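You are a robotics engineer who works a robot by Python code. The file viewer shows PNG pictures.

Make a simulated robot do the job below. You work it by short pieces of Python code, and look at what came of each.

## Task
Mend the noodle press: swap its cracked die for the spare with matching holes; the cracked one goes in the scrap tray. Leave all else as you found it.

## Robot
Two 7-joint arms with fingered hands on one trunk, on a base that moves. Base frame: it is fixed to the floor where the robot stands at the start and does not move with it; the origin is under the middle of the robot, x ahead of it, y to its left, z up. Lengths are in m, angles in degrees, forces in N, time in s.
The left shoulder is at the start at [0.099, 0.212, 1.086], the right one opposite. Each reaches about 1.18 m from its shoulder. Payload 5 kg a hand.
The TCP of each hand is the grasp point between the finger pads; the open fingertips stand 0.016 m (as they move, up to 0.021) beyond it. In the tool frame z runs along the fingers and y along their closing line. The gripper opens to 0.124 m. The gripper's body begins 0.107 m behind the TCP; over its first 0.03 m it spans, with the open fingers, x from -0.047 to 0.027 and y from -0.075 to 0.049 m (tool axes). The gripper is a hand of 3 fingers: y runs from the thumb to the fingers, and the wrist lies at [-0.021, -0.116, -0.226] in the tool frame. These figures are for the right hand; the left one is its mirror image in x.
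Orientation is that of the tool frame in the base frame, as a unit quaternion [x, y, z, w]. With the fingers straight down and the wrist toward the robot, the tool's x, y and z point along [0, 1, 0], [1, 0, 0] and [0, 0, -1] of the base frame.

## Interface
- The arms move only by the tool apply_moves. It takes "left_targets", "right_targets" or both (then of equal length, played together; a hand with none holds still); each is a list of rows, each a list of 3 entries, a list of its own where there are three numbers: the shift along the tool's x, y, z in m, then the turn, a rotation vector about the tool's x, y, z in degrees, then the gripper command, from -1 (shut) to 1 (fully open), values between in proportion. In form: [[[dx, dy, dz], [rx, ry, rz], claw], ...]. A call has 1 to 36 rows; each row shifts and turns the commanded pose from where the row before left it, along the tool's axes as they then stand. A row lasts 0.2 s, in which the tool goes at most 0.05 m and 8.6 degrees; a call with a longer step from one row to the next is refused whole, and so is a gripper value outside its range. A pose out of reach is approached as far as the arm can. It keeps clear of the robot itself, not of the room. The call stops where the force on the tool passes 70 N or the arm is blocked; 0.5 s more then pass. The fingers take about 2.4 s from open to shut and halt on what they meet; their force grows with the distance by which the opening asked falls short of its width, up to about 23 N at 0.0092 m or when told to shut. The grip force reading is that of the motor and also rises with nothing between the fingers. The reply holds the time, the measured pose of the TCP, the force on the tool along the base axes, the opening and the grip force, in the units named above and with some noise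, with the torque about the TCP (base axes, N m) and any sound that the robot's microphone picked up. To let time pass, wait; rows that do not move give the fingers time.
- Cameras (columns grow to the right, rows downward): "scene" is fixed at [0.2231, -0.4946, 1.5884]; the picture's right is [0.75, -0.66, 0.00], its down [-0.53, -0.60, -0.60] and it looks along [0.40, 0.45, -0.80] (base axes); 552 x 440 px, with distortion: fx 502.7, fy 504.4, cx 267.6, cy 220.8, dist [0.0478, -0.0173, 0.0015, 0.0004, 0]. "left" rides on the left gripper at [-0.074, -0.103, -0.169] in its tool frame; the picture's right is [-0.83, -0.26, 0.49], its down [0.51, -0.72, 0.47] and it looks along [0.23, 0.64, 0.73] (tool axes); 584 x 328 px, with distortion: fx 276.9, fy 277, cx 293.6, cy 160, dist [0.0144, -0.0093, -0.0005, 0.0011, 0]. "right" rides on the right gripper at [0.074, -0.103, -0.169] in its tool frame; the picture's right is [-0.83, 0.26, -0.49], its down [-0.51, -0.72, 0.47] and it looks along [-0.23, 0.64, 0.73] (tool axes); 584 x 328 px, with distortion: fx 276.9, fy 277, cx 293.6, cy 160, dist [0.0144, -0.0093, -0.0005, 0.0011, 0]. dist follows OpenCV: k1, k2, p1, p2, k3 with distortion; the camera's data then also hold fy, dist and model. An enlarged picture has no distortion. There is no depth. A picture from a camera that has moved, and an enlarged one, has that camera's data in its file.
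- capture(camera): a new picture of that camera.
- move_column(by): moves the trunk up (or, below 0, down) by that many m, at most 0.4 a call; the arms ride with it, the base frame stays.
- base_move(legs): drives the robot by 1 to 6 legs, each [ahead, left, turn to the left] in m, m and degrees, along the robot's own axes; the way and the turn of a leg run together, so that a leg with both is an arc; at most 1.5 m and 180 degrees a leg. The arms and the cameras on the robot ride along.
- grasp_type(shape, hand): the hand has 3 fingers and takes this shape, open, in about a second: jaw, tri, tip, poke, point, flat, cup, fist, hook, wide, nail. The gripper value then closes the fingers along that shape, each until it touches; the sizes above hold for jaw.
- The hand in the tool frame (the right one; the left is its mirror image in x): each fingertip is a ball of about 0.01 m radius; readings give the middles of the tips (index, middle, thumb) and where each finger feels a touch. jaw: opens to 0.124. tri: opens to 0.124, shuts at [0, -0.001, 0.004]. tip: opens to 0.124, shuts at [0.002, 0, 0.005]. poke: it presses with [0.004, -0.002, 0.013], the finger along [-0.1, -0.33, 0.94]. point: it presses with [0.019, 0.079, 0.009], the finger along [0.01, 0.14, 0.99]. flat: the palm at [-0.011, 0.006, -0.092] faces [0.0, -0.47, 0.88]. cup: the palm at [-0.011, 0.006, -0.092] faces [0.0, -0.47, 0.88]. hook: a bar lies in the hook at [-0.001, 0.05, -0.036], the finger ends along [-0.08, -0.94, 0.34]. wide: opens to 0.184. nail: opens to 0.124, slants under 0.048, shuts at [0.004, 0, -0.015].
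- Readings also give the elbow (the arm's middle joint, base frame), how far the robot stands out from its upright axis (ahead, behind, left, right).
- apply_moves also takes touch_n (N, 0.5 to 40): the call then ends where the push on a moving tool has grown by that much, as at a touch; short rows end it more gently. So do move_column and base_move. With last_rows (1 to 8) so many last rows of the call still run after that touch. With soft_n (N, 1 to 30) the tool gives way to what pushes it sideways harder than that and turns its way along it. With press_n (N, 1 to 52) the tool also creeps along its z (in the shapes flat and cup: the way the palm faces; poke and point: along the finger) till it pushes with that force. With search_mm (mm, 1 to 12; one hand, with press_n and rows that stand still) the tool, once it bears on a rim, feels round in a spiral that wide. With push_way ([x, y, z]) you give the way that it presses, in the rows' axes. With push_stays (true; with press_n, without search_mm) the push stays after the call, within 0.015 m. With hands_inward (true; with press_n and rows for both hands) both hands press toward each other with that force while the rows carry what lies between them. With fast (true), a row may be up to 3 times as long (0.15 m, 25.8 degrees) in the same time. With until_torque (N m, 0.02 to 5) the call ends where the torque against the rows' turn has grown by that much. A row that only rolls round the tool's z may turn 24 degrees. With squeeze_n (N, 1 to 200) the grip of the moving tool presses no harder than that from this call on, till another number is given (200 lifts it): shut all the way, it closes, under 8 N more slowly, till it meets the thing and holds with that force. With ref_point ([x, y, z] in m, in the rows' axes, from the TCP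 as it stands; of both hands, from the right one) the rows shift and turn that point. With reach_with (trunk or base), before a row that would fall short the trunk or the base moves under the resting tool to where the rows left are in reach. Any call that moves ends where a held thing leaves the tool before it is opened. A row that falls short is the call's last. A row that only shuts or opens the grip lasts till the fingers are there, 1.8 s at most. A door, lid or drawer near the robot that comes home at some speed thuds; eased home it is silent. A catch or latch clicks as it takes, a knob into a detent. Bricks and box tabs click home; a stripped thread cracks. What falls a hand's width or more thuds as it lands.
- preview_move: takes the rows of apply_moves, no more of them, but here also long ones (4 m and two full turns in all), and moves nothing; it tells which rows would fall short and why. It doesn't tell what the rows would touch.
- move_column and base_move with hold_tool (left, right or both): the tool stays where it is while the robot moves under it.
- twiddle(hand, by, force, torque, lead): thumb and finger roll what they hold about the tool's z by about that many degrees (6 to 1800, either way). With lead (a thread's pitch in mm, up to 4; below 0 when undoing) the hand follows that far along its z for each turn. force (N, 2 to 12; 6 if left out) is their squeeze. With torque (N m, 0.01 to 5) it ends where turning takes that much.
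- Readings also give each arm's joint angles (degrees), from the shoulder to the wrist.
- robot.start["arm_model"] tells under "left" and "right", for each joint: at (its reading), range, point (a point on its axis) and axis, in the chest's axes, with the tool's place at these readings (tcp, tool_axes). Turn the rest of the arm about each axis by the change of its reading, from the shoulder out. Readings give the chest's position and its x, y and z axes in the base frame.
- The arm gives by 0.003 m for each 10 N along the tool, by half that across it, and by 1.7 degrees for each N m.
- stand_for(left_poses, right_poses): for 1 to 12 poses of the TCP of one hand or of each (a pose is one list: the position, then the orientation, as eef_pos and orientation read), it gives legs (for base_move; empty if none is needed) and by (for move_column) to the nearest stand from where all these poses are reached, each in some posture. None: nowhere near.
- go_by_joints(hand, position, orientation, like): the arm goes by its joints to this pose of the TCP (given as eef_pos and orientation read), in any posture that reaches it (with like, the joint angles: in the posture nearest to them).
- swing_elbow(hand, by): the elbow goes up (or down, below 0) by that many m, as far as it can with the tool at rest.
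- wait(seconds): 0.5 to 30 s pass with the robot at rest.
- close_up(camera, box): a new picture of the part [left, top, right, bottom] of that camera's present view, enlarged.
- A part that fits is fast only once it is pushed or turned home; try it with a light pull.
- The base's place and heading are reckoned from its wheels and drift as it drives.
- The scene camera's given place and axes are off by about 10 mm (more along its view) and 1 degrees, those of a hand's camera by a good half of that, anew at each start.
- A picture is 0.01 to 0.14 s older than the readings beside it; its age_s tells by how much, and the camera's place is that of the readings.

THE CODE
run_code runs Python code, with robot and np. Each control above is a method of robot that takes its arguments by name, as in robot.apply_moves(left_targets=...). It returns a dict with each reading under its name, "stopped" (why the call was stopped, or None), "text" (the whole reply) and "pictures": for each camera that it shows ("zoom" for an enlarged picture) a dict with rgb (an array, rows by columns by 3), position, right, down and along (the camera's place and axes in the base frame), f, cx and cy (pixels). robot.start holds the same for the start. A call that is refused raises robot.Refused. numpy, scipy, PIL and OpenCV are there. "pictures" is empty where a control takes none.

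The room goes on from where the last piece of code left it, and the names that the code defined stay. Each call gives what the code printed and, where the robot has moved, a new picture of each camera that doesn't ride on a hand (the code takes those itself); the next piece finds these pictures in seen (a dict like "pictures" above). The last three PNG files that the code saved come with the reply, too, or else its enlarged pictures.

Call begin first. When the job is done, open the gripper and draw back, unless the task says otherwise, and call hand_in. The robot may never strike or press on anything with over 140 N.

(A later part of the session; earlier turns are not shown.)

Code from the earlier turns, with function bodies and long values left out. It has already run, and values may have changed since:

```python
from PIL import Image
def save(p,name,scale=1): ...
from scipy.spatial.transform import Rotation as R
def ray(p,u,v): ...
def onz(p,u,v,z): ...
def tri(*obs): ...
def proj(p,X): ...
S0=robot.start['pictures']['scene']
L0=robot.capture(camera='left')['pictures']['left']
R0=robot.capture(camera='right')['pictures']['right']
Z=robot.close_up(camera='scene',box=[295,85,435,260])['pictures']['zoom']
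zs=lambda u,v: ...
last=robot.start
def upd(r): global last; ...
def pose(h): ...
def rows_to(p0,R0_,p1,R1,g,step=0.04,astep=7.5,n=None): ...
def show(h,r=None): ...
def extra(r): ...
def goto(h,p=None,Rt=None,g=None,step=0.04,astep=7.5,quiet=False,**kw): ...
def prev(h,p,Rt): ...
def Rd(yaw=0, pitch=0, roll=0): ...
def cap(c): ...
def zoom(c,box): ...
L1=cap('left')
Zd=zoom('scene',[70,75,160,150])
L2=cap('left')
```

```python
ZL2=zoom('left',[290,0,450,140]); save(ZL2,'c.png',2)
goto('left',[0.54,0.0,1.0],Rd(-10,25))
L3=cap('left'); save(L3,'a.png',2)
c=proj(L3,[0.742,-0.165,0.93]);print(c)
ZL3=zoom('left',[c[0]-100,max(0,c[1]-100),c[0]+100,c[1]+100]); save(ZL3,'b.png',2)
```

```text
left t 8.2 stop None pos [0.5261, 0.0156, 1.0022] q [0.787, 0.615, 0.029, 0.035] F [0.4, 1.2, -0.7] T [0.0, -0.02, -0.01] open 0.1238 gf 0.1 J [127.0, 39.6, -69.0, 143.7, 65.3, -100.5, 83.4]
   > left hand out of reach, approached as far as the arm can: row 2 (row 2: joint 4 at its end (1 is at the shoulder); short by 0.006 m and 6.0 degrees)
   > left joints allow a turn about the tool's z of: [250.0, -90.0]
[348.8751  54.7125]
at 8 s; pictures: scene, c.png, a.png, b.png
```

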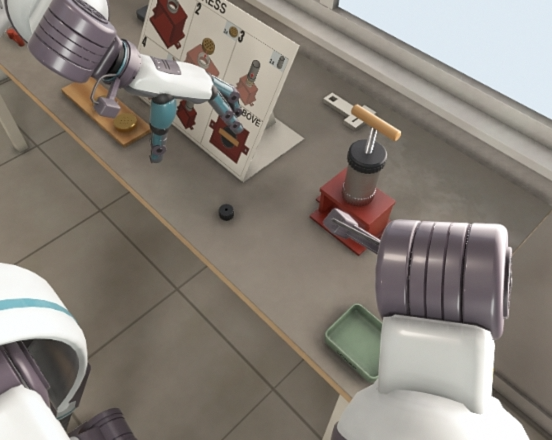

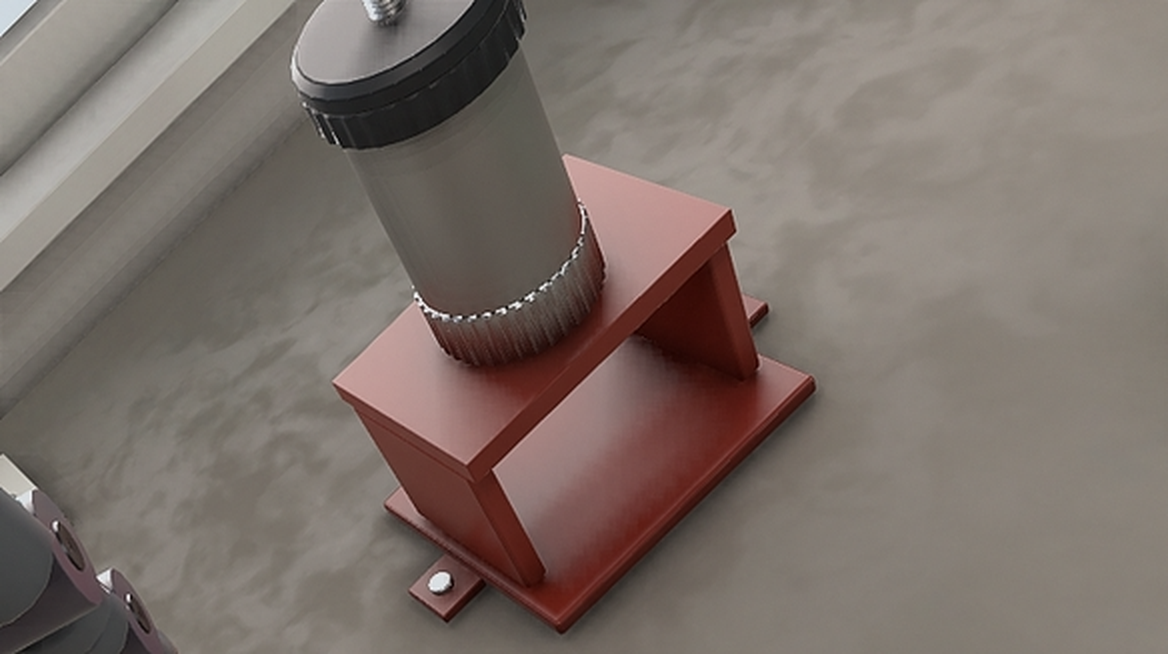

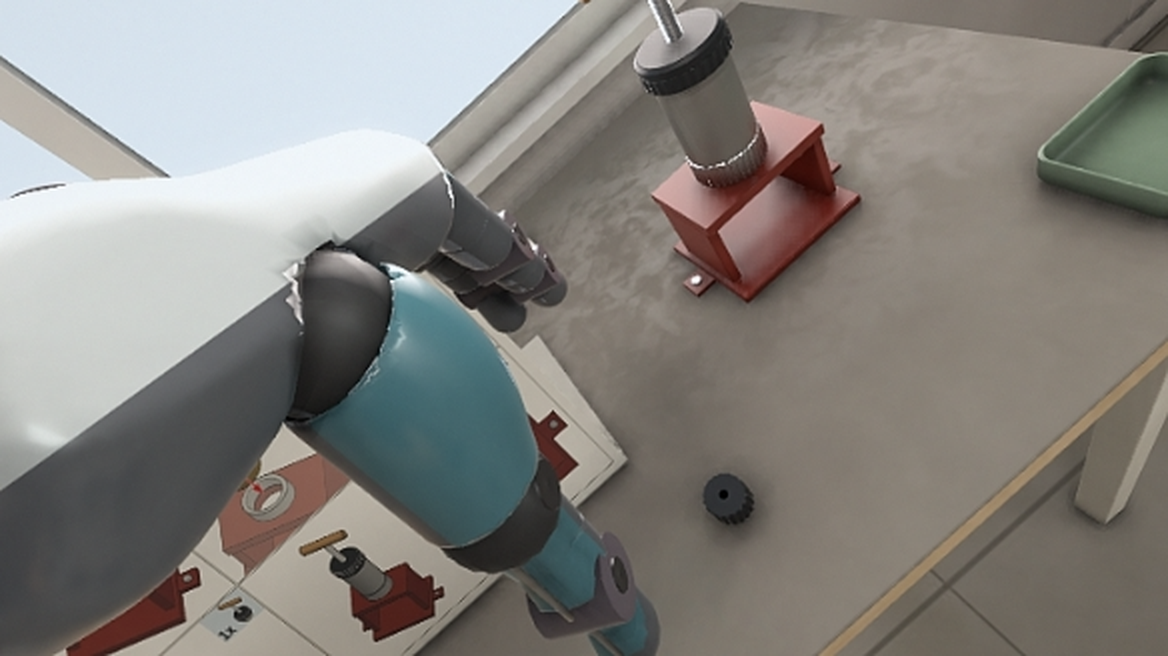

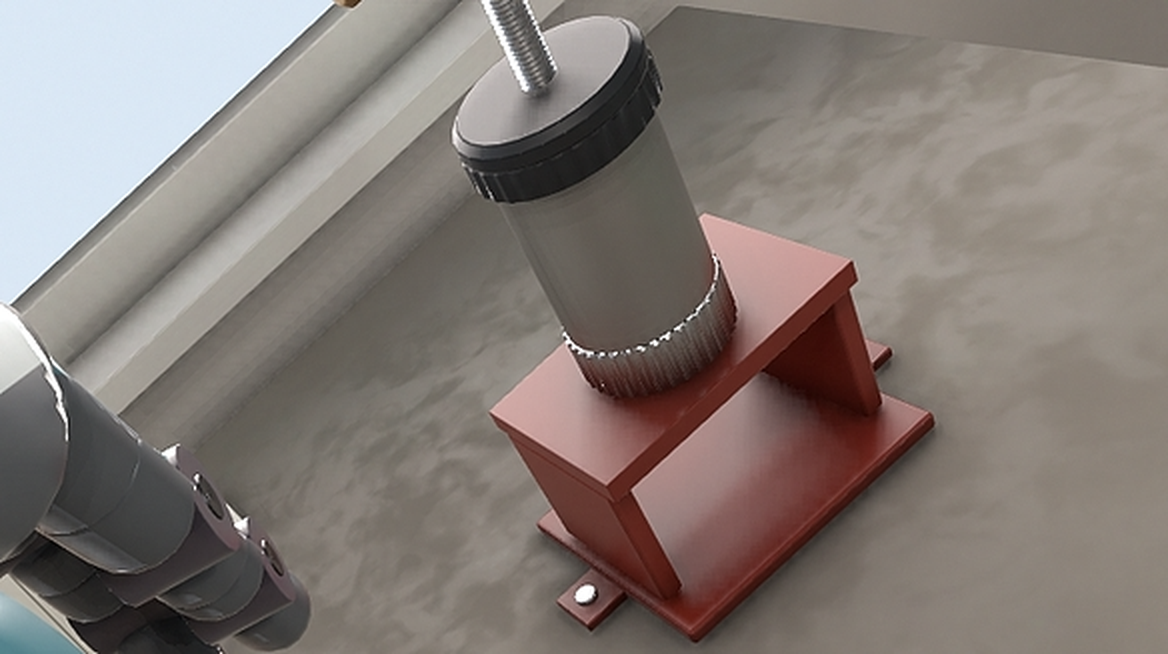

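```python
l3=lambda u,v:(ZL3,u/2,v/2)
l2=lambda u,v:(ZL2,u/2,v/2)
r0=lambda u,v:(R0,u/2,v/2)
print('top FL',tri(l3(608,488),l2(469,466),zs(260,418),r0(100,97)),tri(l3(608,488),r0(100,97)),tri(l3(608,488),zs(260,418)))
print('top FR',tri(l3(852,261),zs(459,566),r0(281,192)),tri(l3(852,261),r0(281,192)),tri(l3(852,261),zs(459,566)))
print('top BR',tri(l3(704,213),zs(567,469),r0(336,134)),tri(l3(704,213),r0(336,134)),tri(l3(704,213),zs(567,469)))
print('base FL',tri(l3(693,632),zs(219,530),r0(94,184)),tri(l3(693,632),r0(94,184)),tri(l3(693,632),zs(219,530)))
print('base FR',tri(l3(934,415),zs(416,680),r0(268,264)))
print('cap top centre',tri(l3(540,82),zs(457,270)))
print('top BL',onz(*l3(490,412),0.873))
```

```text
top FL (array([ 0.6936, -0.1123,  0.8787]), [0.0006, 0.001, 0.0073, 0.006]) (array([ 0.6967, -0.1146,  0.8735]), [0.0018, 0.0018]) (array([ 0.689 , -0.1102,  0.8866]), [0.0026, 0.0026])
top FR (array([ 0.7014, -0.227 ,  0.8771]), [0.0004, 0.0071, 0.0069]) (array([ 0.7062, -0.2313,  0.8706]), [0.0013, 0.0013]) (array([ 0.6968, -0.2228,  0.8833]), [0.0019, 0.0019])
top BR (array([ 0.7772, -0.2233,  0.8779]), [0.0002, 0.0072, 0.0071]) (array([ 0.7832, -0.2275,  0.8713]), [0.0016, 0.0016]) (array([ 0.772 , -0.2193,  0.884 ]), [0.0022, 0.0022])
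base FL (array([ 0.6788, -0.1091,  0.8059]), [0.0017, 0.0072, 0.0076]) (array([ 0.6824, -0.1117,  0.799 ]), [0.0033, 0.0033]) (array([ 0.6734, -0.1071,  0.8168]), [0.001, 0.001])
base FR (array([ 0.6868, -0.2305,  0.8053]), [0.0013, 0.0081, 0.008])
cap top centre (array([ 0.7336, -0.1661,  0.9912]), [0.0038, 0.0038])
top BL [ 0.7785 -0.1115  0.873 ]
at 8 s; pictures: none, as the robot has not moved
```

```python
views=[]  # (camera, name, picture, tcp pos, tcp quat)
r=upd(robot.move_column(by=0.15)); print(r['text'])
```

```text
time: 10.9
left_eef_pos: [0.5264, 0.0141, 1.149]
left_orientation: [0.787, 0.615, 0.031, 0.034]
left_ft_force: [-0.7, 1.3, -0.3]
left_wrist_torque: [0.01, 0.0, 0.0]
left_opening: 0.1238
left_gripper_force: 0.0
left_shape: jaw
left_fingertips: [[-0.009, 0.0702, 0.0035], [0.0158, 0.0717, 0.0053], [-0.0005, -0.0717, 0.0024]]
left_joint angles: [100.4, 31.3, -50.6, 140.7, 56.9, -114.8, 70.9]
left_elbow: [0.4839, 0.4356, 1.133]
right_eef_pos: [0.5471, -0.44, 1.2018]
right_orientation: [0.707, 0.707, 0.002, -0.002]
right_ft_force: [0.0, 0.2, 0.7]
right_wrist_torque: [0.0, 0.02, -0.04]
right_opening: 0.1238
right_gripper_force: 0.1
right_shape: jaw
right_fingertips: [[0.0088, 0.0709, 0.0038], [-0.0162, 0.0719, 0.0053], [-0.0001, -0.0719, 0.0017]]
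right_joint angles: [35.1, 87.1, 22.3, 126.7, 83.9, -85.7, 35.7]
right_elbow: [0.1064, -0.6909, 1.2264]
trunk travel left (down, up): [-0.432, 0.131]
robot x, y, heading: [0.0002, 0.0026, -0.1]
stands out: [0.643, 0.26, 0.528, 0.773]
chest position: [0.0546, 0.0001, 1.2462]
chest axes: [[0.887, 0.0001, -0.4619], [0.0, 1.0, 0.0002], [0.4619, -0.0001, 0.887]]
at 11 s; pictures: scene
```

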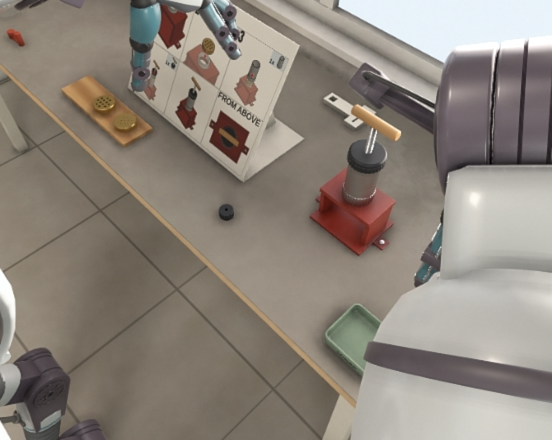

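```python
V={}
def view(h,name,X,half=80,fn=None,sc=2):
    r=upd(robot.wait(seconds=0.5))
    p=cap(h); c=proj(p,X)
    b=[max(0,c[0]-half*1.78),max(0,c[1]-half),min(584,c[0]+half*1.78),min(328,c[1]+half)]
    z=zoom(h,b); V[name]=(h,z,p,pose(h))
    if fn: save(z,fn,sc)
    return z
PC=[0.74,-0.17,0.91]
goto('right',[0.64,-0.35,1.06],Rd(0,10)); view('right','r1',PC,100,'a.png')
goto('right',[0.78,-0.39,1.04],Rd(50,10)); view('right','r2',PC,100,'b.png')
goto('right',[0.62,-0.36,1.12],Rd(0,10))
goto('right',[0.58,-0.20,1.12],Rd(-25,10)); view('right','r3',PC,100,'c.png')
```

```text
right t 12.4 stop None pos [0.6404, -0.3526, 1.0615] q [0.704, 0.705, 0.055, 0.062] F [0.5, 0.3, -0.3] T [-0.01, 0.03, 0.01] open 0.1239 gf 0.1 J [4.9, 109.3, 18.7, 131.3, 55.2, -48.8, 69.3]
   > right joints allow a turn about the tool's z of: [120.0, -30.0]
right t 15.3 stop None pos [0.7813, -0.3897, 1.0405] q [0.342, 0.935, 0.082, 0.031] F [-1.0, 0.3, 0.2] T [0.03, -0.02, 0.02] open 0.1239 gf 0.1 J [-32.2, 115.0, 49.0, 90.8, 137.2, -39.7, -49.5]
   > right joints allow a turn about the tool's z of: [40.0, -140.0]
right t 18.3 stop None pos [0.6187, -0.359, 1.1214] q [0.705, 0.703, 0.062, 0.063] F [-0.3, 0.4, 0.2] T [0.01, 0.0, 0.01] open 0.1239 gf 0.0 J [13.3, 103.4, 20.4, 132.7, 63.9, -56.1, 60.3]
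   > right joints allow a turn about the tool's z of: [130.0, -220.0]
right t 20.5 stop None pos [0.5817, -0.2025, 1.1186] q [0.838, 0.538, 0.046, 0.073] F [0.1, -0.3, 0.2] T [0.01, -0.01, -0.02] open 0.1239 gf 0.0 J [-5.8, 136.4, 41.2, 141.2, 65.9, -76.0, 117.3]
   > right joints allow a turn about the tool's z of: [60.0, -270.0]
at 21 s; pictures: scene, a.png, b.png, c.png
```

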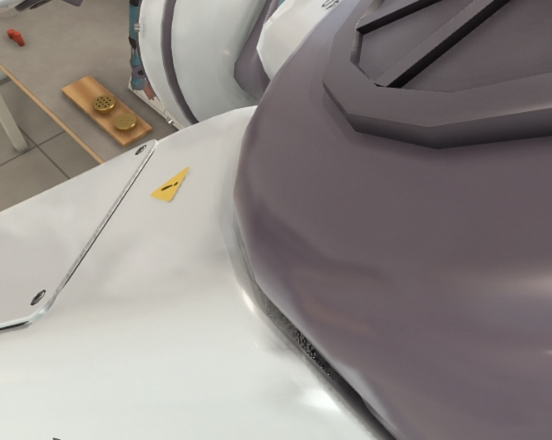

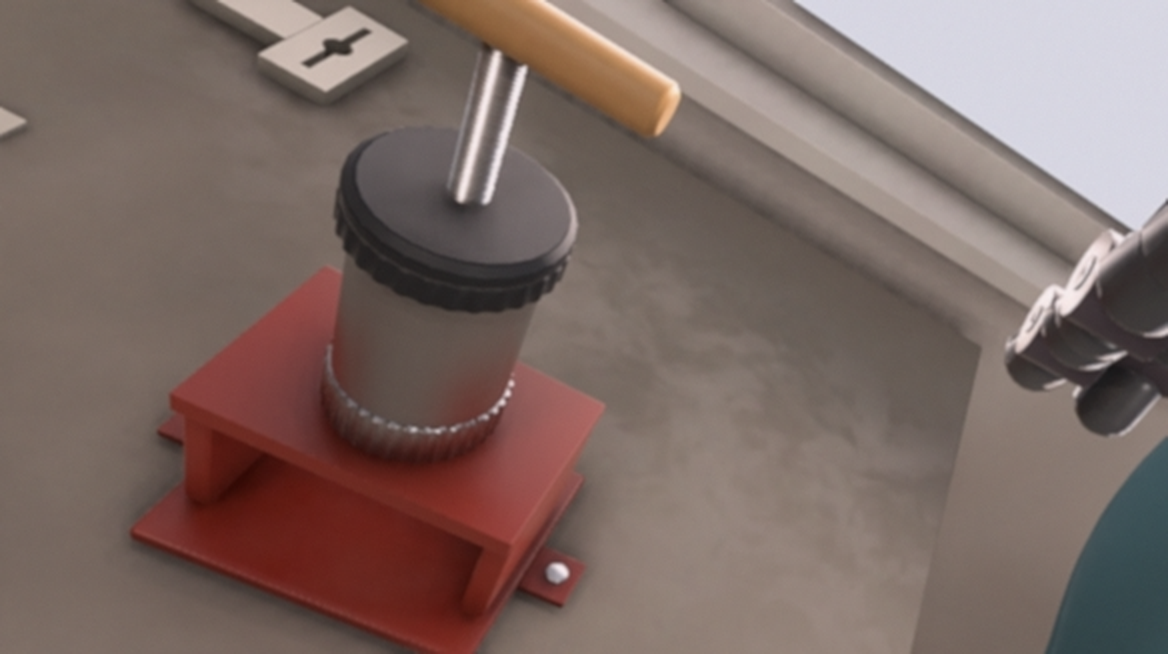

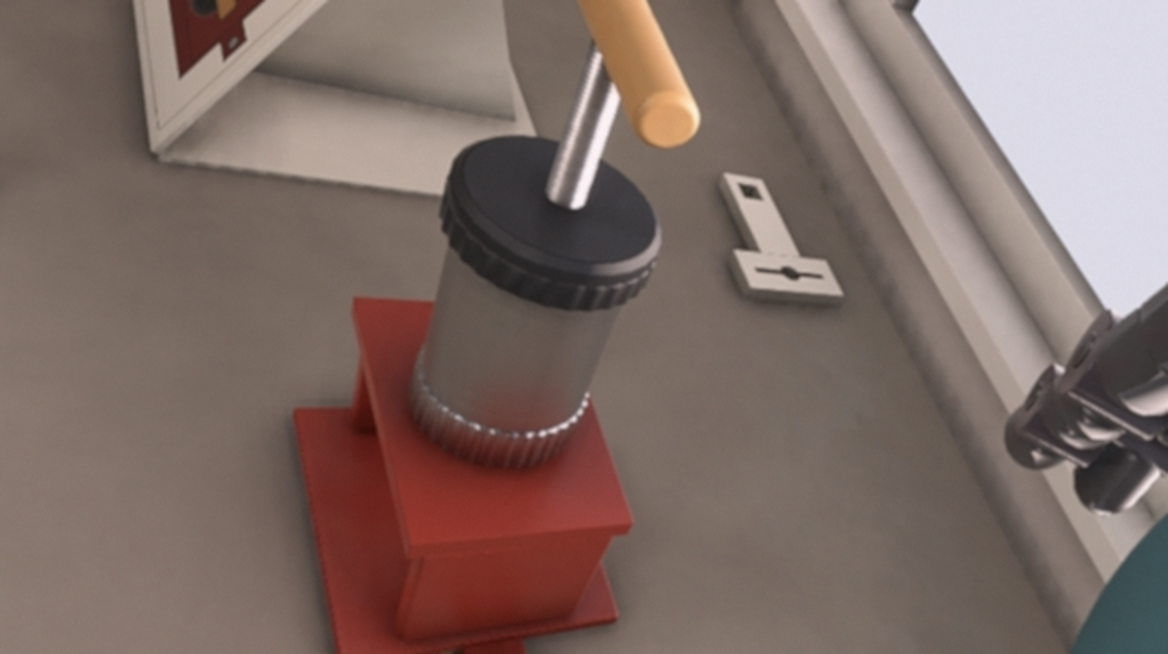

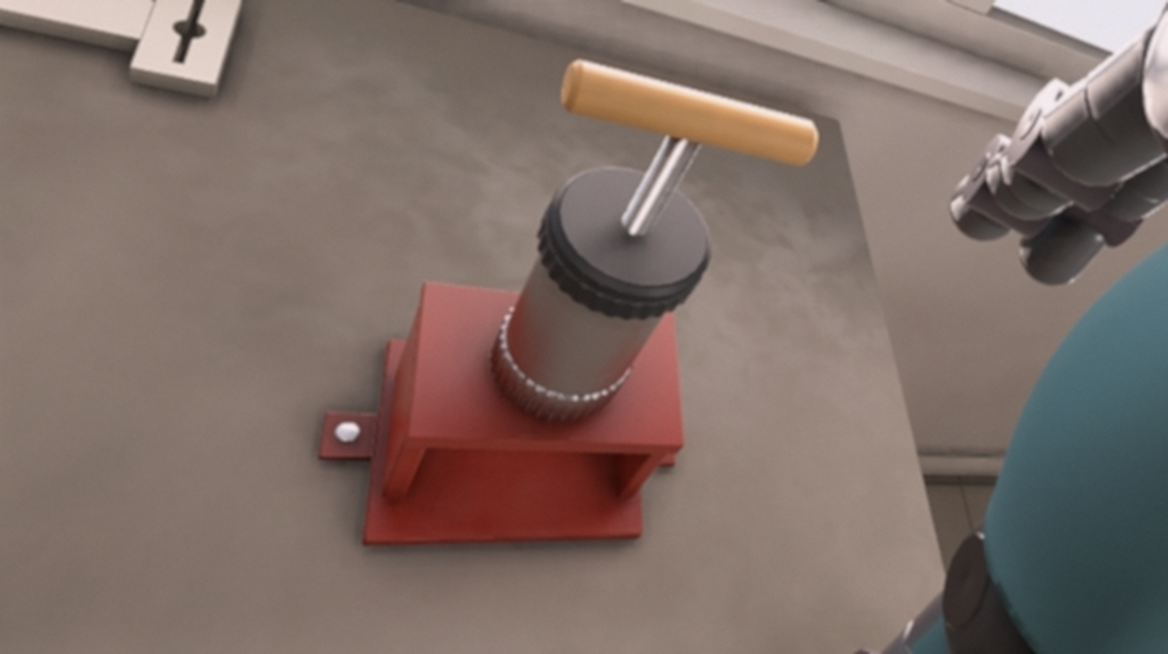

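```python
print(last['right_elbow'],last['left_elbow'])
r=upd(robot.swing_elbow(hand='right',by=-0.2)); show('right'); print(last['right_elbow']); extra(r)
from scipy.optimize import least_squares
OBS=[]
def add(cam,p,sc,d):
    for k,(u,v) in d.items(): OBS.append((cam,p,k,(u+0.5)/sc-0.5,(v+0.5)/sc-0.5))
add('right',V['r1'][1],2,dict(tFL=(171,396),tFR=(509,543),tBR=(605,406),tBL=(327,266),bFL=(132,530),sR=(557,571),rod=(471,194),key=(339,46),foot=(27,121),bBR=(583,478)))
add('right',V['r2'][1],2,dict(tFL=(354,298),tFR=(409,546),tBR=(632,524),bFL=(294,410),rod=(566,197),key=(790,272),bBR=(618,616),ksq=(750,190)))
add('right',V['r3'][1],2,dict(tBL=(425,283),tFL=(408,436),tFR=(683,445),bFL=(364,540),bFR=(641,533),bBL=(388,341),sL=(347,431),rod=(636,226),key=(189,29)))
add('right',R0,2,dict(tFL=(100,97),tFR=(281,192),tBR=(336,134),bFL=(94,184),bFR=(268,264),sR=(318,233)))
add('left',ZL3,2,dict(tFL=(608,488),tFR=(852,261),tBR=(704,213),tBL=(490,412),bFL=(693,634),bFR=(934,415),bBL=(538,524),sL=(586,594),rod=(540,83)))
add('left',ZL2,2,dict(tFL=(469,466),tFR=(732,210),tBR=(567,154),tBL=(332,381),bFL=(561,625),bFR=(815,379),bBL=(385,503),sL=(440,581),rod=(385,14)))
add('left',L0,2,dict(tBL=(1097,246),bBL=(1047,307),sL=(1103,378),key=(741,230),ctr=(689,184)))
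add('left',L1,2,dict(d1=(748,566),d2=(857,510),bd1=(879,438),bd2=(958,540),cbl=(674,488)))
add('left',L2,2,dict(knob=(711,460)))
add('left',L3,2,dict(knob=(723,494)))
add('scene',Zd,1.6,dict(d1=(334,259),d2=(533,430),bd1=(789,498),bd2=(521,652),cbl=(563,120)))
add('scene',Z,1.6,dict(tFL=(260,418),tFR=(459,566),tBR=(567,469),bFL=(219,528),bFR=(416,682),rod=(457,268),ksq=(312,54),foot=(194,215)))
add('scene',S0,1,dict(ctr=(299,46)))
Zk=zoom('scene',[185,180,275,250]); add('scene',Zk,1,dict(knob=(252,188)))
CAL={c:np.zeros(6) for c in('left','right','scene')}
def corr(cam,p,x=None):
    x=CAL[cam] if x is None else x
    M=np.array([p['right'],p['down'],p['along']],float).T
    U,_,Vt=np.linalg.svd(M);M=U@Vt
    q=dict(p);q['position']=np.array(p['position'])+M@x[:3]
    M2=M@R.from_rotvec(x[3:]).as_matrix();q['right'],q['down'],q['along']=M2.T
    return q
def BA(verbose=True):
    names=sorted({o[2] for o in OBS});cams=['left','right','scene']
    P0=np.array([tri(*[(o[1],o[3],o[4]) for o in OBS if o[2]==n])[0] for n in names])
    def res(x):
        out=[];P=x[18:].reshape(-1,3)
        for cam,p,k,u,v in OBS:
            i=cams.index(cam);X=P[names.index(k)]
            q=corr(cam,p,x[6*i:6*i+6]);d=np.linalg.norm(X-q['position'])
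            out+=list((proj(q,X)-[u,v])/p['f']*d/0.0007)
        for i,s in enumerate([0.6,0.6,1]):
            out+=list(x[6*i:6*i+3]/(0.007*s))+list(x[6*i+3:6*i+6]/np.radians(0.8*s))
        return np.array(out)
    s=least_squares(res,np.r_[np.zeros(18),P0.ravel()],loss='soft_l1')
    for i,c in enumerate(cams): CAL[c]=s.x[6*i:6*i+6]; print(c,CAL[c][:3]*1000,np.degrees(CAL[c][3:]))
    print('rms',np.sqrt(np.mean(s.fun[:-18]**2))*0.7,'max',np.abs(s.fun[:-18]).max()*0.7)
    PT=dict(zip(names,s.x[18:].reshape(-1,3)))
    if verbose:
        for n in names: print(n,PT[n])
    return PT
PT=BA()
print('centre',np.mean([PT[k] for k in('tFL','tFR','tBL','tBR')],0))
```

```text
[0.2907, -0.5231, 1.5249] [0.4846, 0.435, 1.1272]
right t 23.4 stop None pos [0.5813, -0.202, 1.1196] q [0.839, 0.537, 0.046, 0.074] F [0.7, 0.1, 0.1] T [0.02, 0.03, -0.03] open 0.1239 gf 0.0 J [-43.1, 123.4, 83.7, 141.2, 59.2, -102.0, 104.2]
[0.3499, -0.5927, 1.3307]
left [ 6.3661  3.271  -5.4708] [-0.2912  0.2167 -0.505 ]
right [ 2.9941 -2.6345  6.0017] [-0.9123  0.3571 -0.5341]
scene [  1.7282  10.3813 -26.1461] [-0.7231  0.5321 -0.4153]
rms 0.7728624828276413 max 4.621077220118691
bBL [ 0.7924 -0.1096  0.7848]
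bBR [ 0.802  -0.2396  0.7813]
bFL [ 0.6864 -0.1171  0.781 ]
bFR [ 0.6928 -0.2449  0.7832]
bd1 [0.5846 0.3003 0.7859]
bd2 [0.5054 0.2957 0.788 ]
cbl [0.6215 0.4635 0.7799]
ctr [0.7912 0.0493 1.0418]
d1 [0.5373 0.4266 0.8038]
d2 [0.5417 0.3408 0.8049]
foot [0.8387 0.0589 0.769 ]
key [0.9816 0.0172 0.7842]
knob [ 0.5619 -0.0007  0.7934]
ksq [0.972  0.0972 0.7894]
rod [ 0.7453 -0.1781  0.975 ]
sL [ 0.7388 -0.1002  0.7855]
sR [ 0.7467 -0.2561  0.7855]
tBL [ 0.7802 -0.1165  0.8606]
tBR [ 0.787  -0.236   0.8602]
tFL [ 0.7015 -0.1205  0.8595]
tFR [ 0.7075 -0.2401  0.8603]
centre [ 0.744  -0.1783  0.8601]
at 23 s; pictures: scene, 051_zoom.png
```

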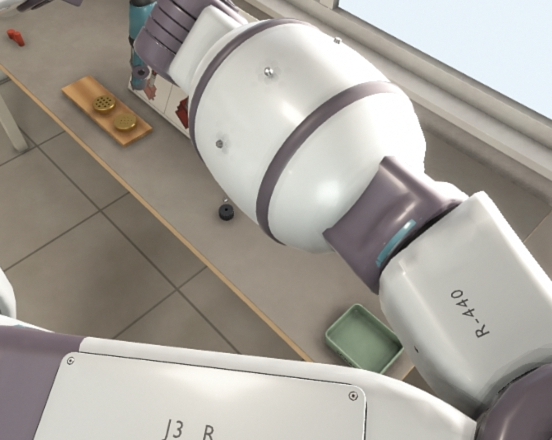

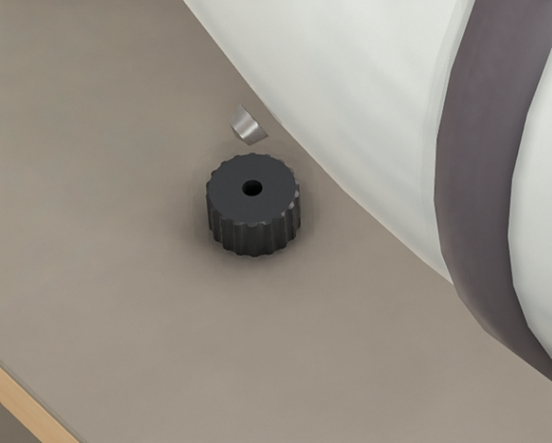

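```python
goto('right',[0.60,-0.20,0.95],Rd(0),g=-1)
r=goto('right',[0.60,-0.20,0.84],Rd(0))
print(last['right_fingertips'],last['right_elbow'])
r=goto('right',[0.60,-0.20,0.77],Rd(0),step=0.003,touch_n=2)
print(r['text'])
```

```text
right t 25.8 stop None pos [0.5974, -0.2005, 0.9478] q [0.707, 0.707, 0.001, -0.002] F [0.1, 0.7, 0.7] T [0.01, -0.02, 0.0] open 0.0618 gf 0.0 J [-47.0, 118.0, 62.4, 135.6, 46.9, -67.5, 85.2]
   > right joints allow a turn about the tool's z of: [90.0, -240.0]
right t 27.3 stop None pos [0.5994, -0.1986, 0.8386] q [0.707, 0.707, 0.0, 0.001] F [-0.8, 0.4, -1.4] T [0.03, -0.05, 0.01] open 0.0119 gf 0.0 J [-50.2, 125.2, 48.1, 130.9, 31.4, -60.5, 98.7]
   > right joints allow a turn about the tool's z of: [90.0, -70.0]
[[0.008, 0.0115, 0.0055], [-0.0145, 0.0128, 0.0051], [-0.0002, -0.0219, 0.004]] [0.3662, -0.588, 1.2813]
right t 31.3 stop stopped in row 17 (right hand): the force on the tool changed by as much as was asked; the commanded pose now lies on the row's line, as far along as the tool got pos [0.6022, -0.2009, 0.7964] q [0.707, 0.707, 0.0, 0.001] F [-0.2, 0.2, 1.0] T [-0.04, 0.02, 0.04] open 0.0 gf 23.3 J [-53.1, 128.1, 44.6, 127.9, 25.8, -58.3, 103.8]
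   > right joints allow a turn about the tool's z of: [90.0, -360.0]
   > stopped in row 17 (right hand): the force on the tool changed by as much as was asked; the commanded pose now lies on the row's line, as far along as the tool got
time: 31.3
left_eef_pos: [0.5263, 0.0165, 1.1506]
left_orientation: [0.787, 0.615, 0.032, 0.035]
left_ft_force: [0.1, 0.2, -0.3]
left_wrist_torque: [0.03, -0.04, -0.01]
left_opening: 0.1239
left_gripper_force: 0.1
left_shape: jaw
left_fingertips: [[-0.009, 0.0702, 0.0035], [0.0158, 0.0717, 0.0053], [-0.0005, -0.0717, 0.0024]]
left_joint angles: [98.8, 31.4, -50.6, 140.8, 55.8, -114.7, 70.4]
left_elbow: [0.4785, 0.4362, 1.1337]
right_eef_pos: [0.6022, -0.2009, 0.7964]
right_orientation: [0.707, 0.707, 0.0, 0.001]
right_ft_force: [-0.2, 0.2, 1.0]
right_wrist_torque: [-0.04, 0.02, 0.04]
right_opening: 0.0
right_gripper_force: 23.3
right_shape: jaw
right_fingertips: [[0.0049, 0.0062, 0.0041], [-0.0157, 0.0027, 0.003], [-0.0017, -0.0067, 0.0023]]
right_joint angles: [-53.1, 128.1, 44.6, 127.9, 25.8, -58.3, 103.8]
right_elbow: [0.3871, -0.5729, 1.2741]
right joints allow a turn about the tool's z of: [90.0, -360.0]
trunk travel left (down, up): [-0.437, 0.127]
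robot x, y, heading: [0.0002, 0.0026, -0.1]
stands out: [0.659, 0.26, 0.529, 0.664]
chest position: [0.0524, 0.0004, 1.2508]
chest axes: [[0.8916, 0.0, -0.4528], [0.0, 1.0, 0.0], [0.4528, 0.0, 0.8916]]
stopped in row 17 (right hand): the force on the tool changed by as much as was asked; the commanded pose now lies on the row's line, as far along as the tool got
at 31 s; pictures: scene
```

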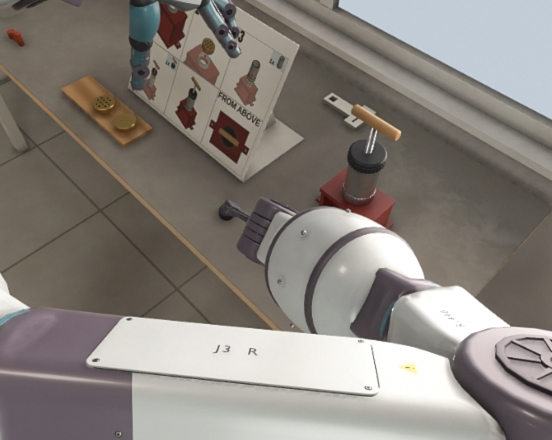

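```python
r=upd(robot.wait(seconds=0.6)); show('right')
r=goto('right',[0.602,-0.20,0.785],Rd(0),step=0.001,touch_n=4)
r=upd(robot.wait(seconds=0.6)); show('right'); extra(r); print(last['right_fingertips'])
goto('right',[0.60,-0.22,0.90],Rd(0))
```

```text
right t 31.9 stop None pos [0.6022, -0.2009, 0.7964] q [0.707, 0.707, 0.0, 0.001] F [-0.6, -1.1, 0.8] T [0.0, -0.04, -0.03] open 0.0 gf 23.2 J [-53.1, 128.1, 44.6, 127.9, 25.8, -58.3, 103.8]
right t 33.0 stop stopped in row 3 (right hand): the force on the tool changed by as much as was asked; the commanded pose now lies on the row's line, as far along as the tool got pos [0.6021, -0.2007, 0.7964] q [0.707, 0.707, 0.0, 0.001] F [0.8, -0.8, 0.0] T [-0.01, -0.01, 0.02] open 0.0 gf 23.1 J [-53.1, 128.1, 44.6, 127.9, 25.8, -58.3, 103.9]
   > right joints allow a turn about the tool's z of: [90.0, -360.0]
   > stopped in row 3 (right hand): the force on the tool changed by as much as was asked; the commanded pose now lies on the row's line, as far along as the tool got
right t 33.6 stop None pos [0.6021, -0.2007, 0.7964] q [0.707, 0.707, 0.0, 0.001] F [0.2, 0.6, -0.2] T [-0.03, 0.02, 0.0] open 0.0 gf 22.7 J [-53.1, 128.1, 44.6, 127.9, 25.8, -58.3, 103.9]
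[[0.0049, 0.0062, 0.0041], [-0.0157, 0.0027, 0.003], [-0.0017, -0.0067, 0.0023]]
right t 35.2 stop None pos [0.5985, -0.222, 0.901] q [0.707, 0.707, 0.0, 0.001] F [0.3, 0.2, 0.1] T [-0.02, -0.02, -0.03] open 0.0 gf 22.8 J [-38.7, 121.9, 43.5, 133.7, 39.0, -58.5, 93.9]
   > right joints allow a turn about the tool's z of: [90.0, -60.0]
at 35 s; pictures: scene
```

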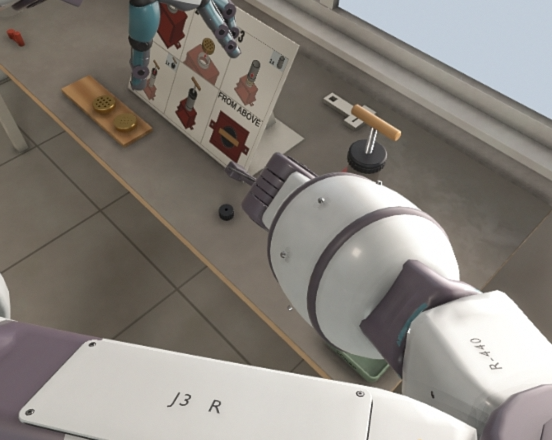

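```python
PRI={'foot':(2,0.784,0.002),'bFL':(2,0.787,0.002),'bFR':(2,0.787,0.002),'bBL':(2,0.787,0.002),'bBR':(2,0.787,0.002)}
def BA(verbose=True):
    names=sorted({o[2] for o in OBS});cams=['left','right','scene']
    P0=np.array([tri(*[(o[1],o[3],o[4]) for o in OBS if o[2]==n])[0] for n in names])
    def res(x):
        out=[];P=x[18:].reshape(-1,3)
        for cam,p,k,u,v in OBS:
            i=cams.index(cam);X=P[names.index(k)]
            q=corr(cam,p,x[6*i:6*i+6]);d=np.linalg.norm(X-q['position'])
            out+=list((proj(q,X)-[u,v])/p['f']*d/0.0007)
        for k,(a,val,s) in PRI.items(): out.append((P[names.index(k)][a]-val)/s)
        for i,s in enumerate([0.6,0.6,1]):
            out+=list(x[6*i:6*i+3]/(0.007*s))+list(x[6*i+3:6*i+6]/np.radians(0.8*s))
        return np.array(out)
    s=least_squares(res,np.r_[np.zeros(18),P0.ravel()],loss='soft_l1')
    for i,c in enumerate(cams): CAL[c]=s.x[6*i:6*i+6]; print(c,CAL[c][:3]*1000,np.degrees(CAL[c][3:]))
    f=s.fun[:2*len(OBS)].reshape(-1,2)*0.7
    print('rms',np.sqrt(np.mean(f**2)),[(OBS[i][0],OBS[i][2],f[i].round(1).tolist()) for i in np.where(np.abs(f).max(1)>1.5)[0]])
    PT=dict(zip(names,s.x[18:].reshape(-1,3)))
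    if verbose:
        for n in names: print(n,PT[n])
    return PT
PT=BA()
AX=np.mean([PT[k] for k in('tFL','tFR','tBL','tBR')],0);print('centre',AX)
from PIL import ImageDraw
def overlay(cam,p,circles,fn,sc=2,pts=[]):
    q=corr(cam,p);im=Image.fromarray(p['rgb']);im=im.resize((int(im.width*sc),int(im.height*sc)),Image.LANCZOS);d=ImageDraw.Draw(im)
    for (c,rad,col) in circles:
        for t in np.linspace(0,2*np.pi,48,endpoint=False):
            u,v=(proj(q,np.array(c)+[rad*np.cos(t),rad*np.sin(t),0])+0.5)*sc-0.5
            d.ellipse([u-1,v-1,u+1,v+1],fill=col)
    for X in pts:
        u,v=(proj(q,X)+0.5)*sc-0.5; d.line([u-5,v,u+5,v],fill='cyan');d.line([u,v-5,u,v+5],fill='cyan')
    im.save(fn)
def trc(*obs): return tri(*[(corr(c,p),(u+.5)/s-.5,(v+.5)/s-.5) for c,p,s,u,v in obs])
print('handle R end',trc(('right',V['r1'][1],2,667,109),('right',V['r2'][1],2,667,119),('scene',Z,1.6,574,207)))
print('handle L end',trc(('right',V['r3'][1],2,570,87),('scene',Z,1.6,400,97)))
x,y=AX[:2]
C=[([x,y,AX[2]],0.031,'lime'),([x,y,AX[2]+0.02],0.031,'yellow'),([x,y,PT['rod'][2]],0.029,'red'),([x,y,PT['rod'][2]-0.02],0.034,'cyan')]
overlay('right',V['r2'][1],C,'a.png');overlay('left',ZL3,C,'b.png');overlay('scene',Z,C,'c.png')
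```

```text
left [ 5.1088  1.7361 -7.5597] [-0.2246  0.1784 -0.5664]
right [ 5.041  -3.6488  4.5271] [-0.7359  0.3329 -0.557 ]
scene [  0.4401   8.607  -27.9851] [-0.7068  0.6439 -0.4672]
rms 0.7971123587503723 [('right', 'tFL', [-0.4, -2.3]), ('right', 'tBL', [-0.5, -1.6]), ('right', 'key', [-1.2, -2.0]), ('right', 'bFL', [2.0, 0.1]), ('right', 'tFR', [-0.6, 2.8]), ('right', 'bFR', [-1.8, 5.0]), ('left', 'bFR', [-1.0, -1.7]), ('left', 'rod', [0.6, -2.2])]
bBL [ 0.7933 -0.11    0.7878]
bBR [ 0.8017 -0.2398  0.7863]
bFL [ 0.6866 -0.1176  0.7853]
bFR [ 0.6934 -0.2452  0.7868]
bd1 [0.5856 0.2999 0.7885]
bd2 [0.5063 0.2953 0.7905]
cbl [0.6226 0.4634 0.7821]
ctr [0.7913 0.0491 1.0451]
d1 [0.5382 0.4264 0.806 ]
d2 [0.5426 0.3404 0.8073]
foot [0.8305 0.0502 0.7839]
key [0.981  0.0171 0.7889]
knob [ 0.5624 -0.0013  0.7967]
ksq [0.9695 0.0943 0.7962]
rod [ 0.7454 -0.1782  0.9785]
sL [ 0.7396 -0.1007  0.7884]
sR [ 0.7466 -0.2564  0.7904]
tBL [ 0.7807 -0.1166  0.864 ]
tBR [ 0.7872 -0.2362  0.864 ]
tFL [ 0.7017 -0.1208  0.8632]
tFR [ 0.7078 -0.2403  0.8639]
centre [ 0.7443 -0.1785  0.8638]
handle R end (array([ 0.746 , -0.2228,  1.0474]), [0.0007, 0.0004, 0.0003])
handle L end (array([ 0.7434, -0.134 ,  1.0449]), [0.0001, 0.0001])
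at 35 s; pictures: a.png, b.png, c.png
```

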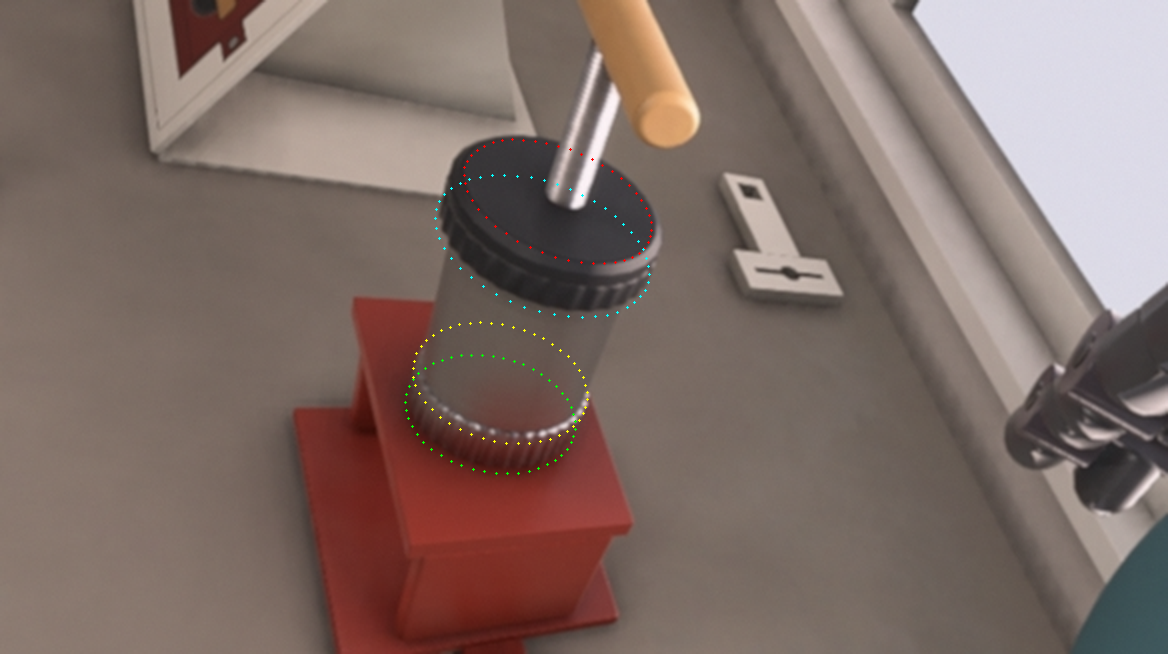

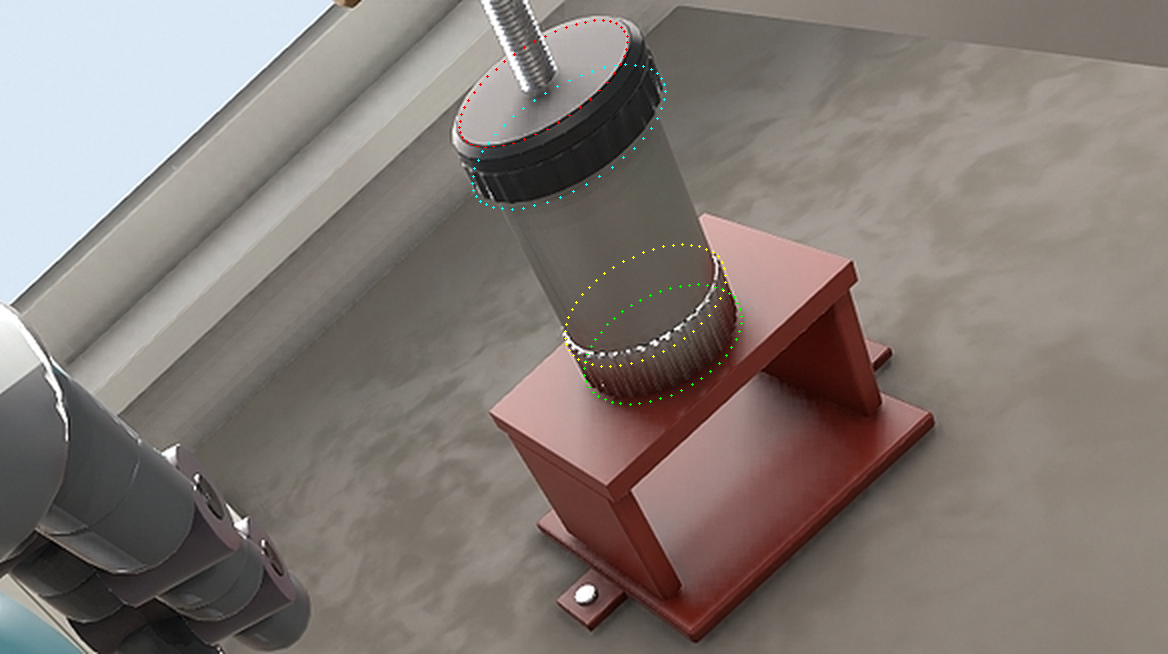

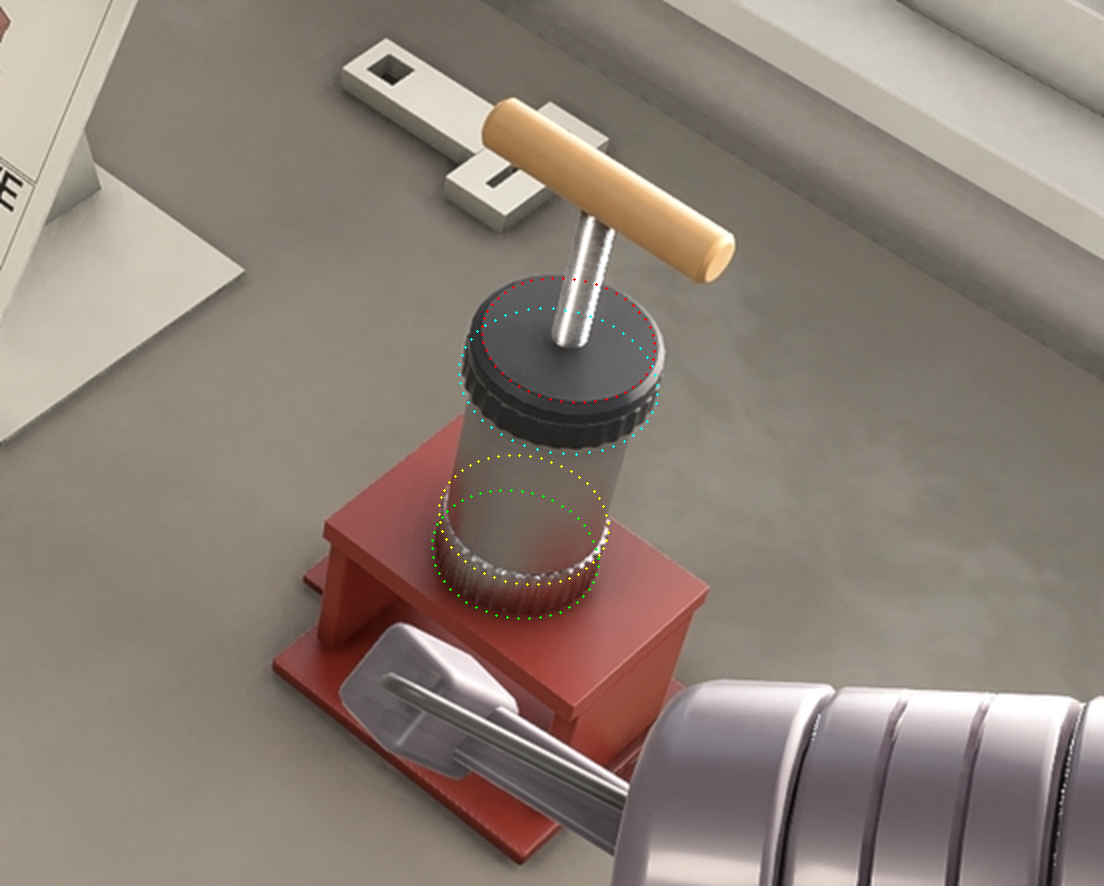

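```python
AX=np.array([0.745,-0.178])
prev('left',[0.53,0.08,0.97],Rd(-25,20))
goto('left',[0.53,0.08,0.97],Rd(-25,20))
goto('right',[0.60,-0.22,1.10],Rd(0),g=1)
goto('right',[AX[0],AX[1],1.10],Rd(3))
print(last['right_elbow'],last['left_elbow'])
save(cap('left'),'a.png',2);save(cap('right'),'b.png',2)
```

```text
left hand would fall short: row 1, 2, 3, 4 (row 1: joint 4 at its end (1 is at the shoulder); short by 0.012 m and 1.0 degrees; the last pose is in reach with the trunk moved by 0.1 m; with reach_with the robot looks for a place from which the rows are in reach)
left fingertips at the last pose, as now bent (base frame): [[0.588, 0.042, 0.99], [0.6, 0.065, 0.99], [0.47, 0.108, 0.943]]
left t 36.0 stop None pos [0.5277, 0.0281, 1.1183] q [0.796, 0.601, 0.043, 0.055] F [-0.6, 0.2, -0.3] T [0.0, -0.04, 0.0] open 0.1239 gf 0.0 J [98.0, 38.2, -56.0, 143.9, 52.0, -105.5, 70.1]
   > left hand out of reach, approached as far as the arm can: row 1 (row 1: joint 4 at its end (1 is at the shoulder); short by 0.005 m and 1.0 degrees)
   > left joints allow a turn about the tool's z of: [250.0, -80.0]
right t 37.5 stop None pos [0.6035, -0.2166, 1.1009] q [0.706, 0.708, 0.0, -0.002] F [1.2, 0.0, 0.2] T [0.02, 0.01, 0.04] open 0.118 gf 0.1 J [-17.2, 119.2, 50.7, 134.3, 70.1, -64.6, 76.5]
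   > right joints allow a turn about the tool's z of: [110.0, -230.0]
right t 38.8 stop None pos [0.7444, -0.1807, 1.0989] q [0.69, 0.723, 0.0, -0.002] F [-0.1, 0.1, 0.8] T [0.03, -0.01, -0.02] open 0.118 gf 0.1 J [-25.9, 133.3, 52.8, 113.5, 74.4, -54.9, 69.1]
   > right joints allow a turn about the tool's z of: [80.0, -150.0]
[0.3583, -0.5417, 1.4411] [0.4501, 0.486, 1.1374]
at 39 s; pictures: scene, a.png, b.png
```

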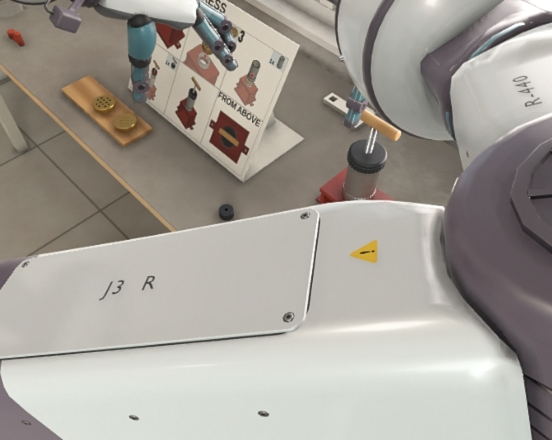

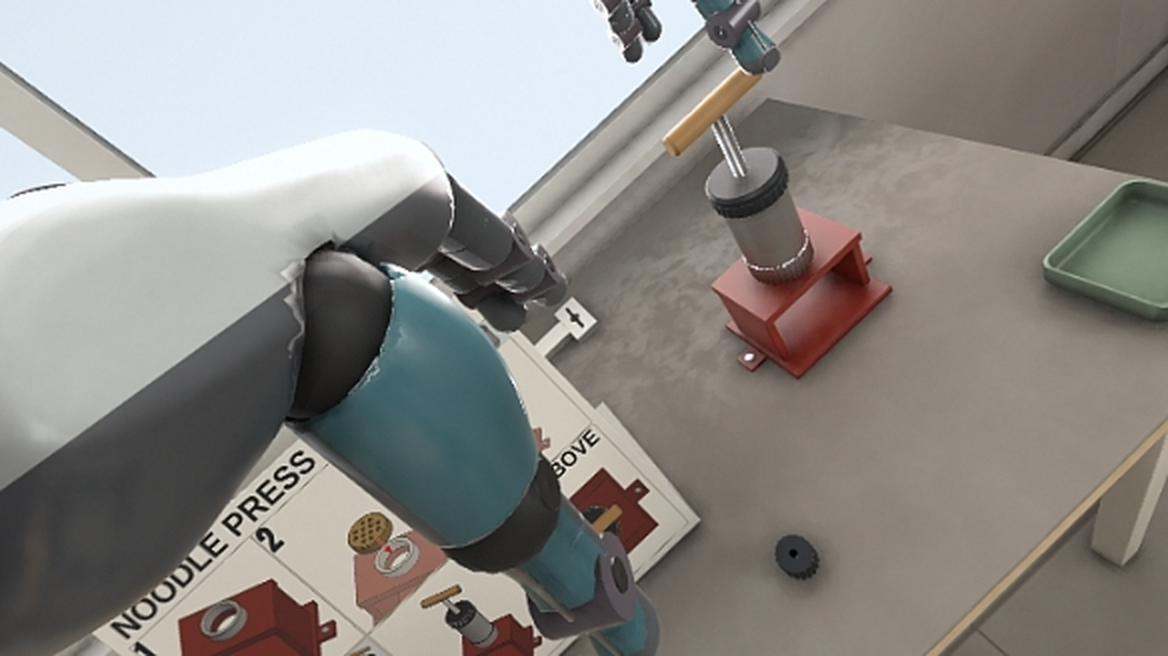

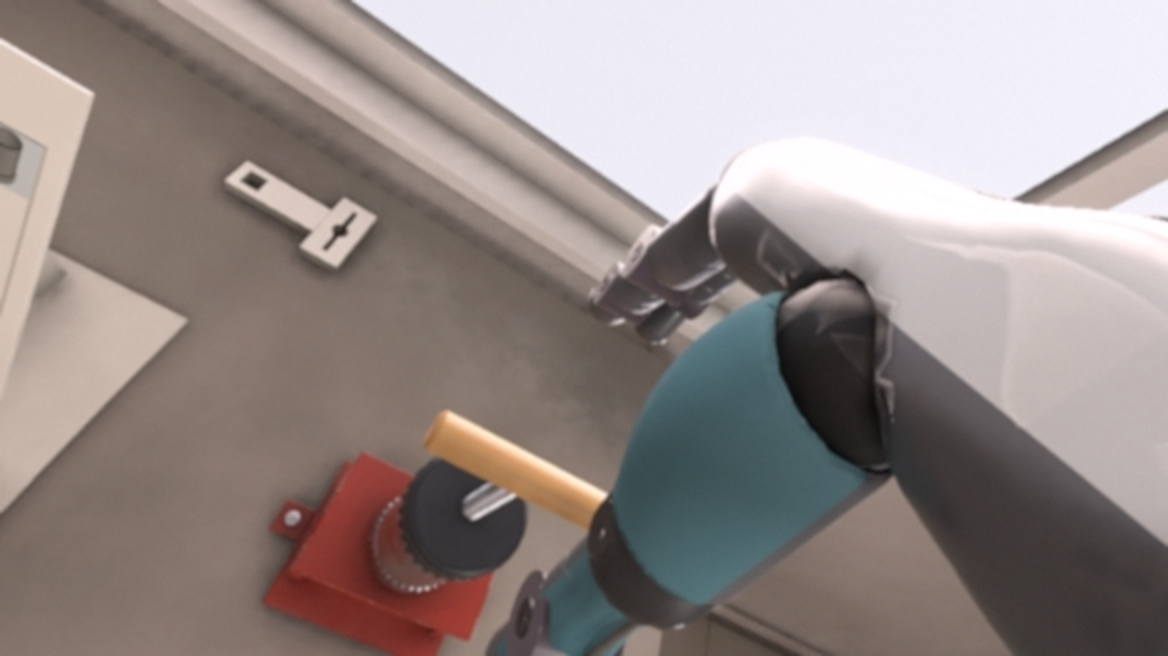

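```python
def settle(h,p,Rt,n=2,tol=0.0006,**kw):
    for i in range(n):
        upd(robot.wait(seconds=0.5))
        p0,R0_=pose(h)
        if np.linalg.norm(p0-p)<tol and np.degrees((R0_.inv()*Rt).magnitude())<0.4: break
        r=goto(h,p,Rt,quiet=True,**kw)
    upd(robot.wait(seconds=0.5)); show(h)
def tcp_for(c,Rt,off): return np.array(c)-Rt.apply(off)
OFF=np.array([-0.002,0,0])
Rt=Rd(3)
settle('right',tcp_for([*AX,1.09],Rt,OFF),Rt)
goto('right',tcp_for([*AX,0.975],Rt,OFF),Rt,step=0.005,touch_n=4)
upd(robot.wait(seconds=0.5));show('right')
save(zoom('left',[270,0,470,140]),'a.png',2);save(cap('right'),'b.png',2)
```

```text
right t 41.5 stop None pos [0.7454, -0.1765, 1.0901] q [0.687, 0.727, 0.002, -0.001] F [-0.8, -0.3, 0.6] T [0.05, 0.03, -0.02] open 0.118 gf 0.0 J [-26.6, 133.6, 52.6, 113.6, 73.4, -54.1, 69.8]
right t 46.7 stop None pos [0.7449, -0.1737, 0.9764] q [0.69, 0.723, 0.0, -0.001] F [0.9, 0.7, -0.6] T [0.0, 0.01, 0.0] open 0.118 gf 0.0 J [-36.1, 134.7, 49.9, 114.2, 59.1, -50.4, 80.3]
   > right joints allow a turn about the tool's z of: [80.0, -30.0]
right t 47.2 stop None pos [0.7448, -0.1737, 0.9767] q [0.69, 0.723, 0.0, -0.001] F [0.8, -0.4, 0.1] T [-0.01, 0.0, 0.0] open 0.118 gf 0.1 J [-36.1, 134.7, 49.9, 114.2, 59.1, -50.4, 80.3]
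at 47 s; pictures: scene, a.png, b.png
```

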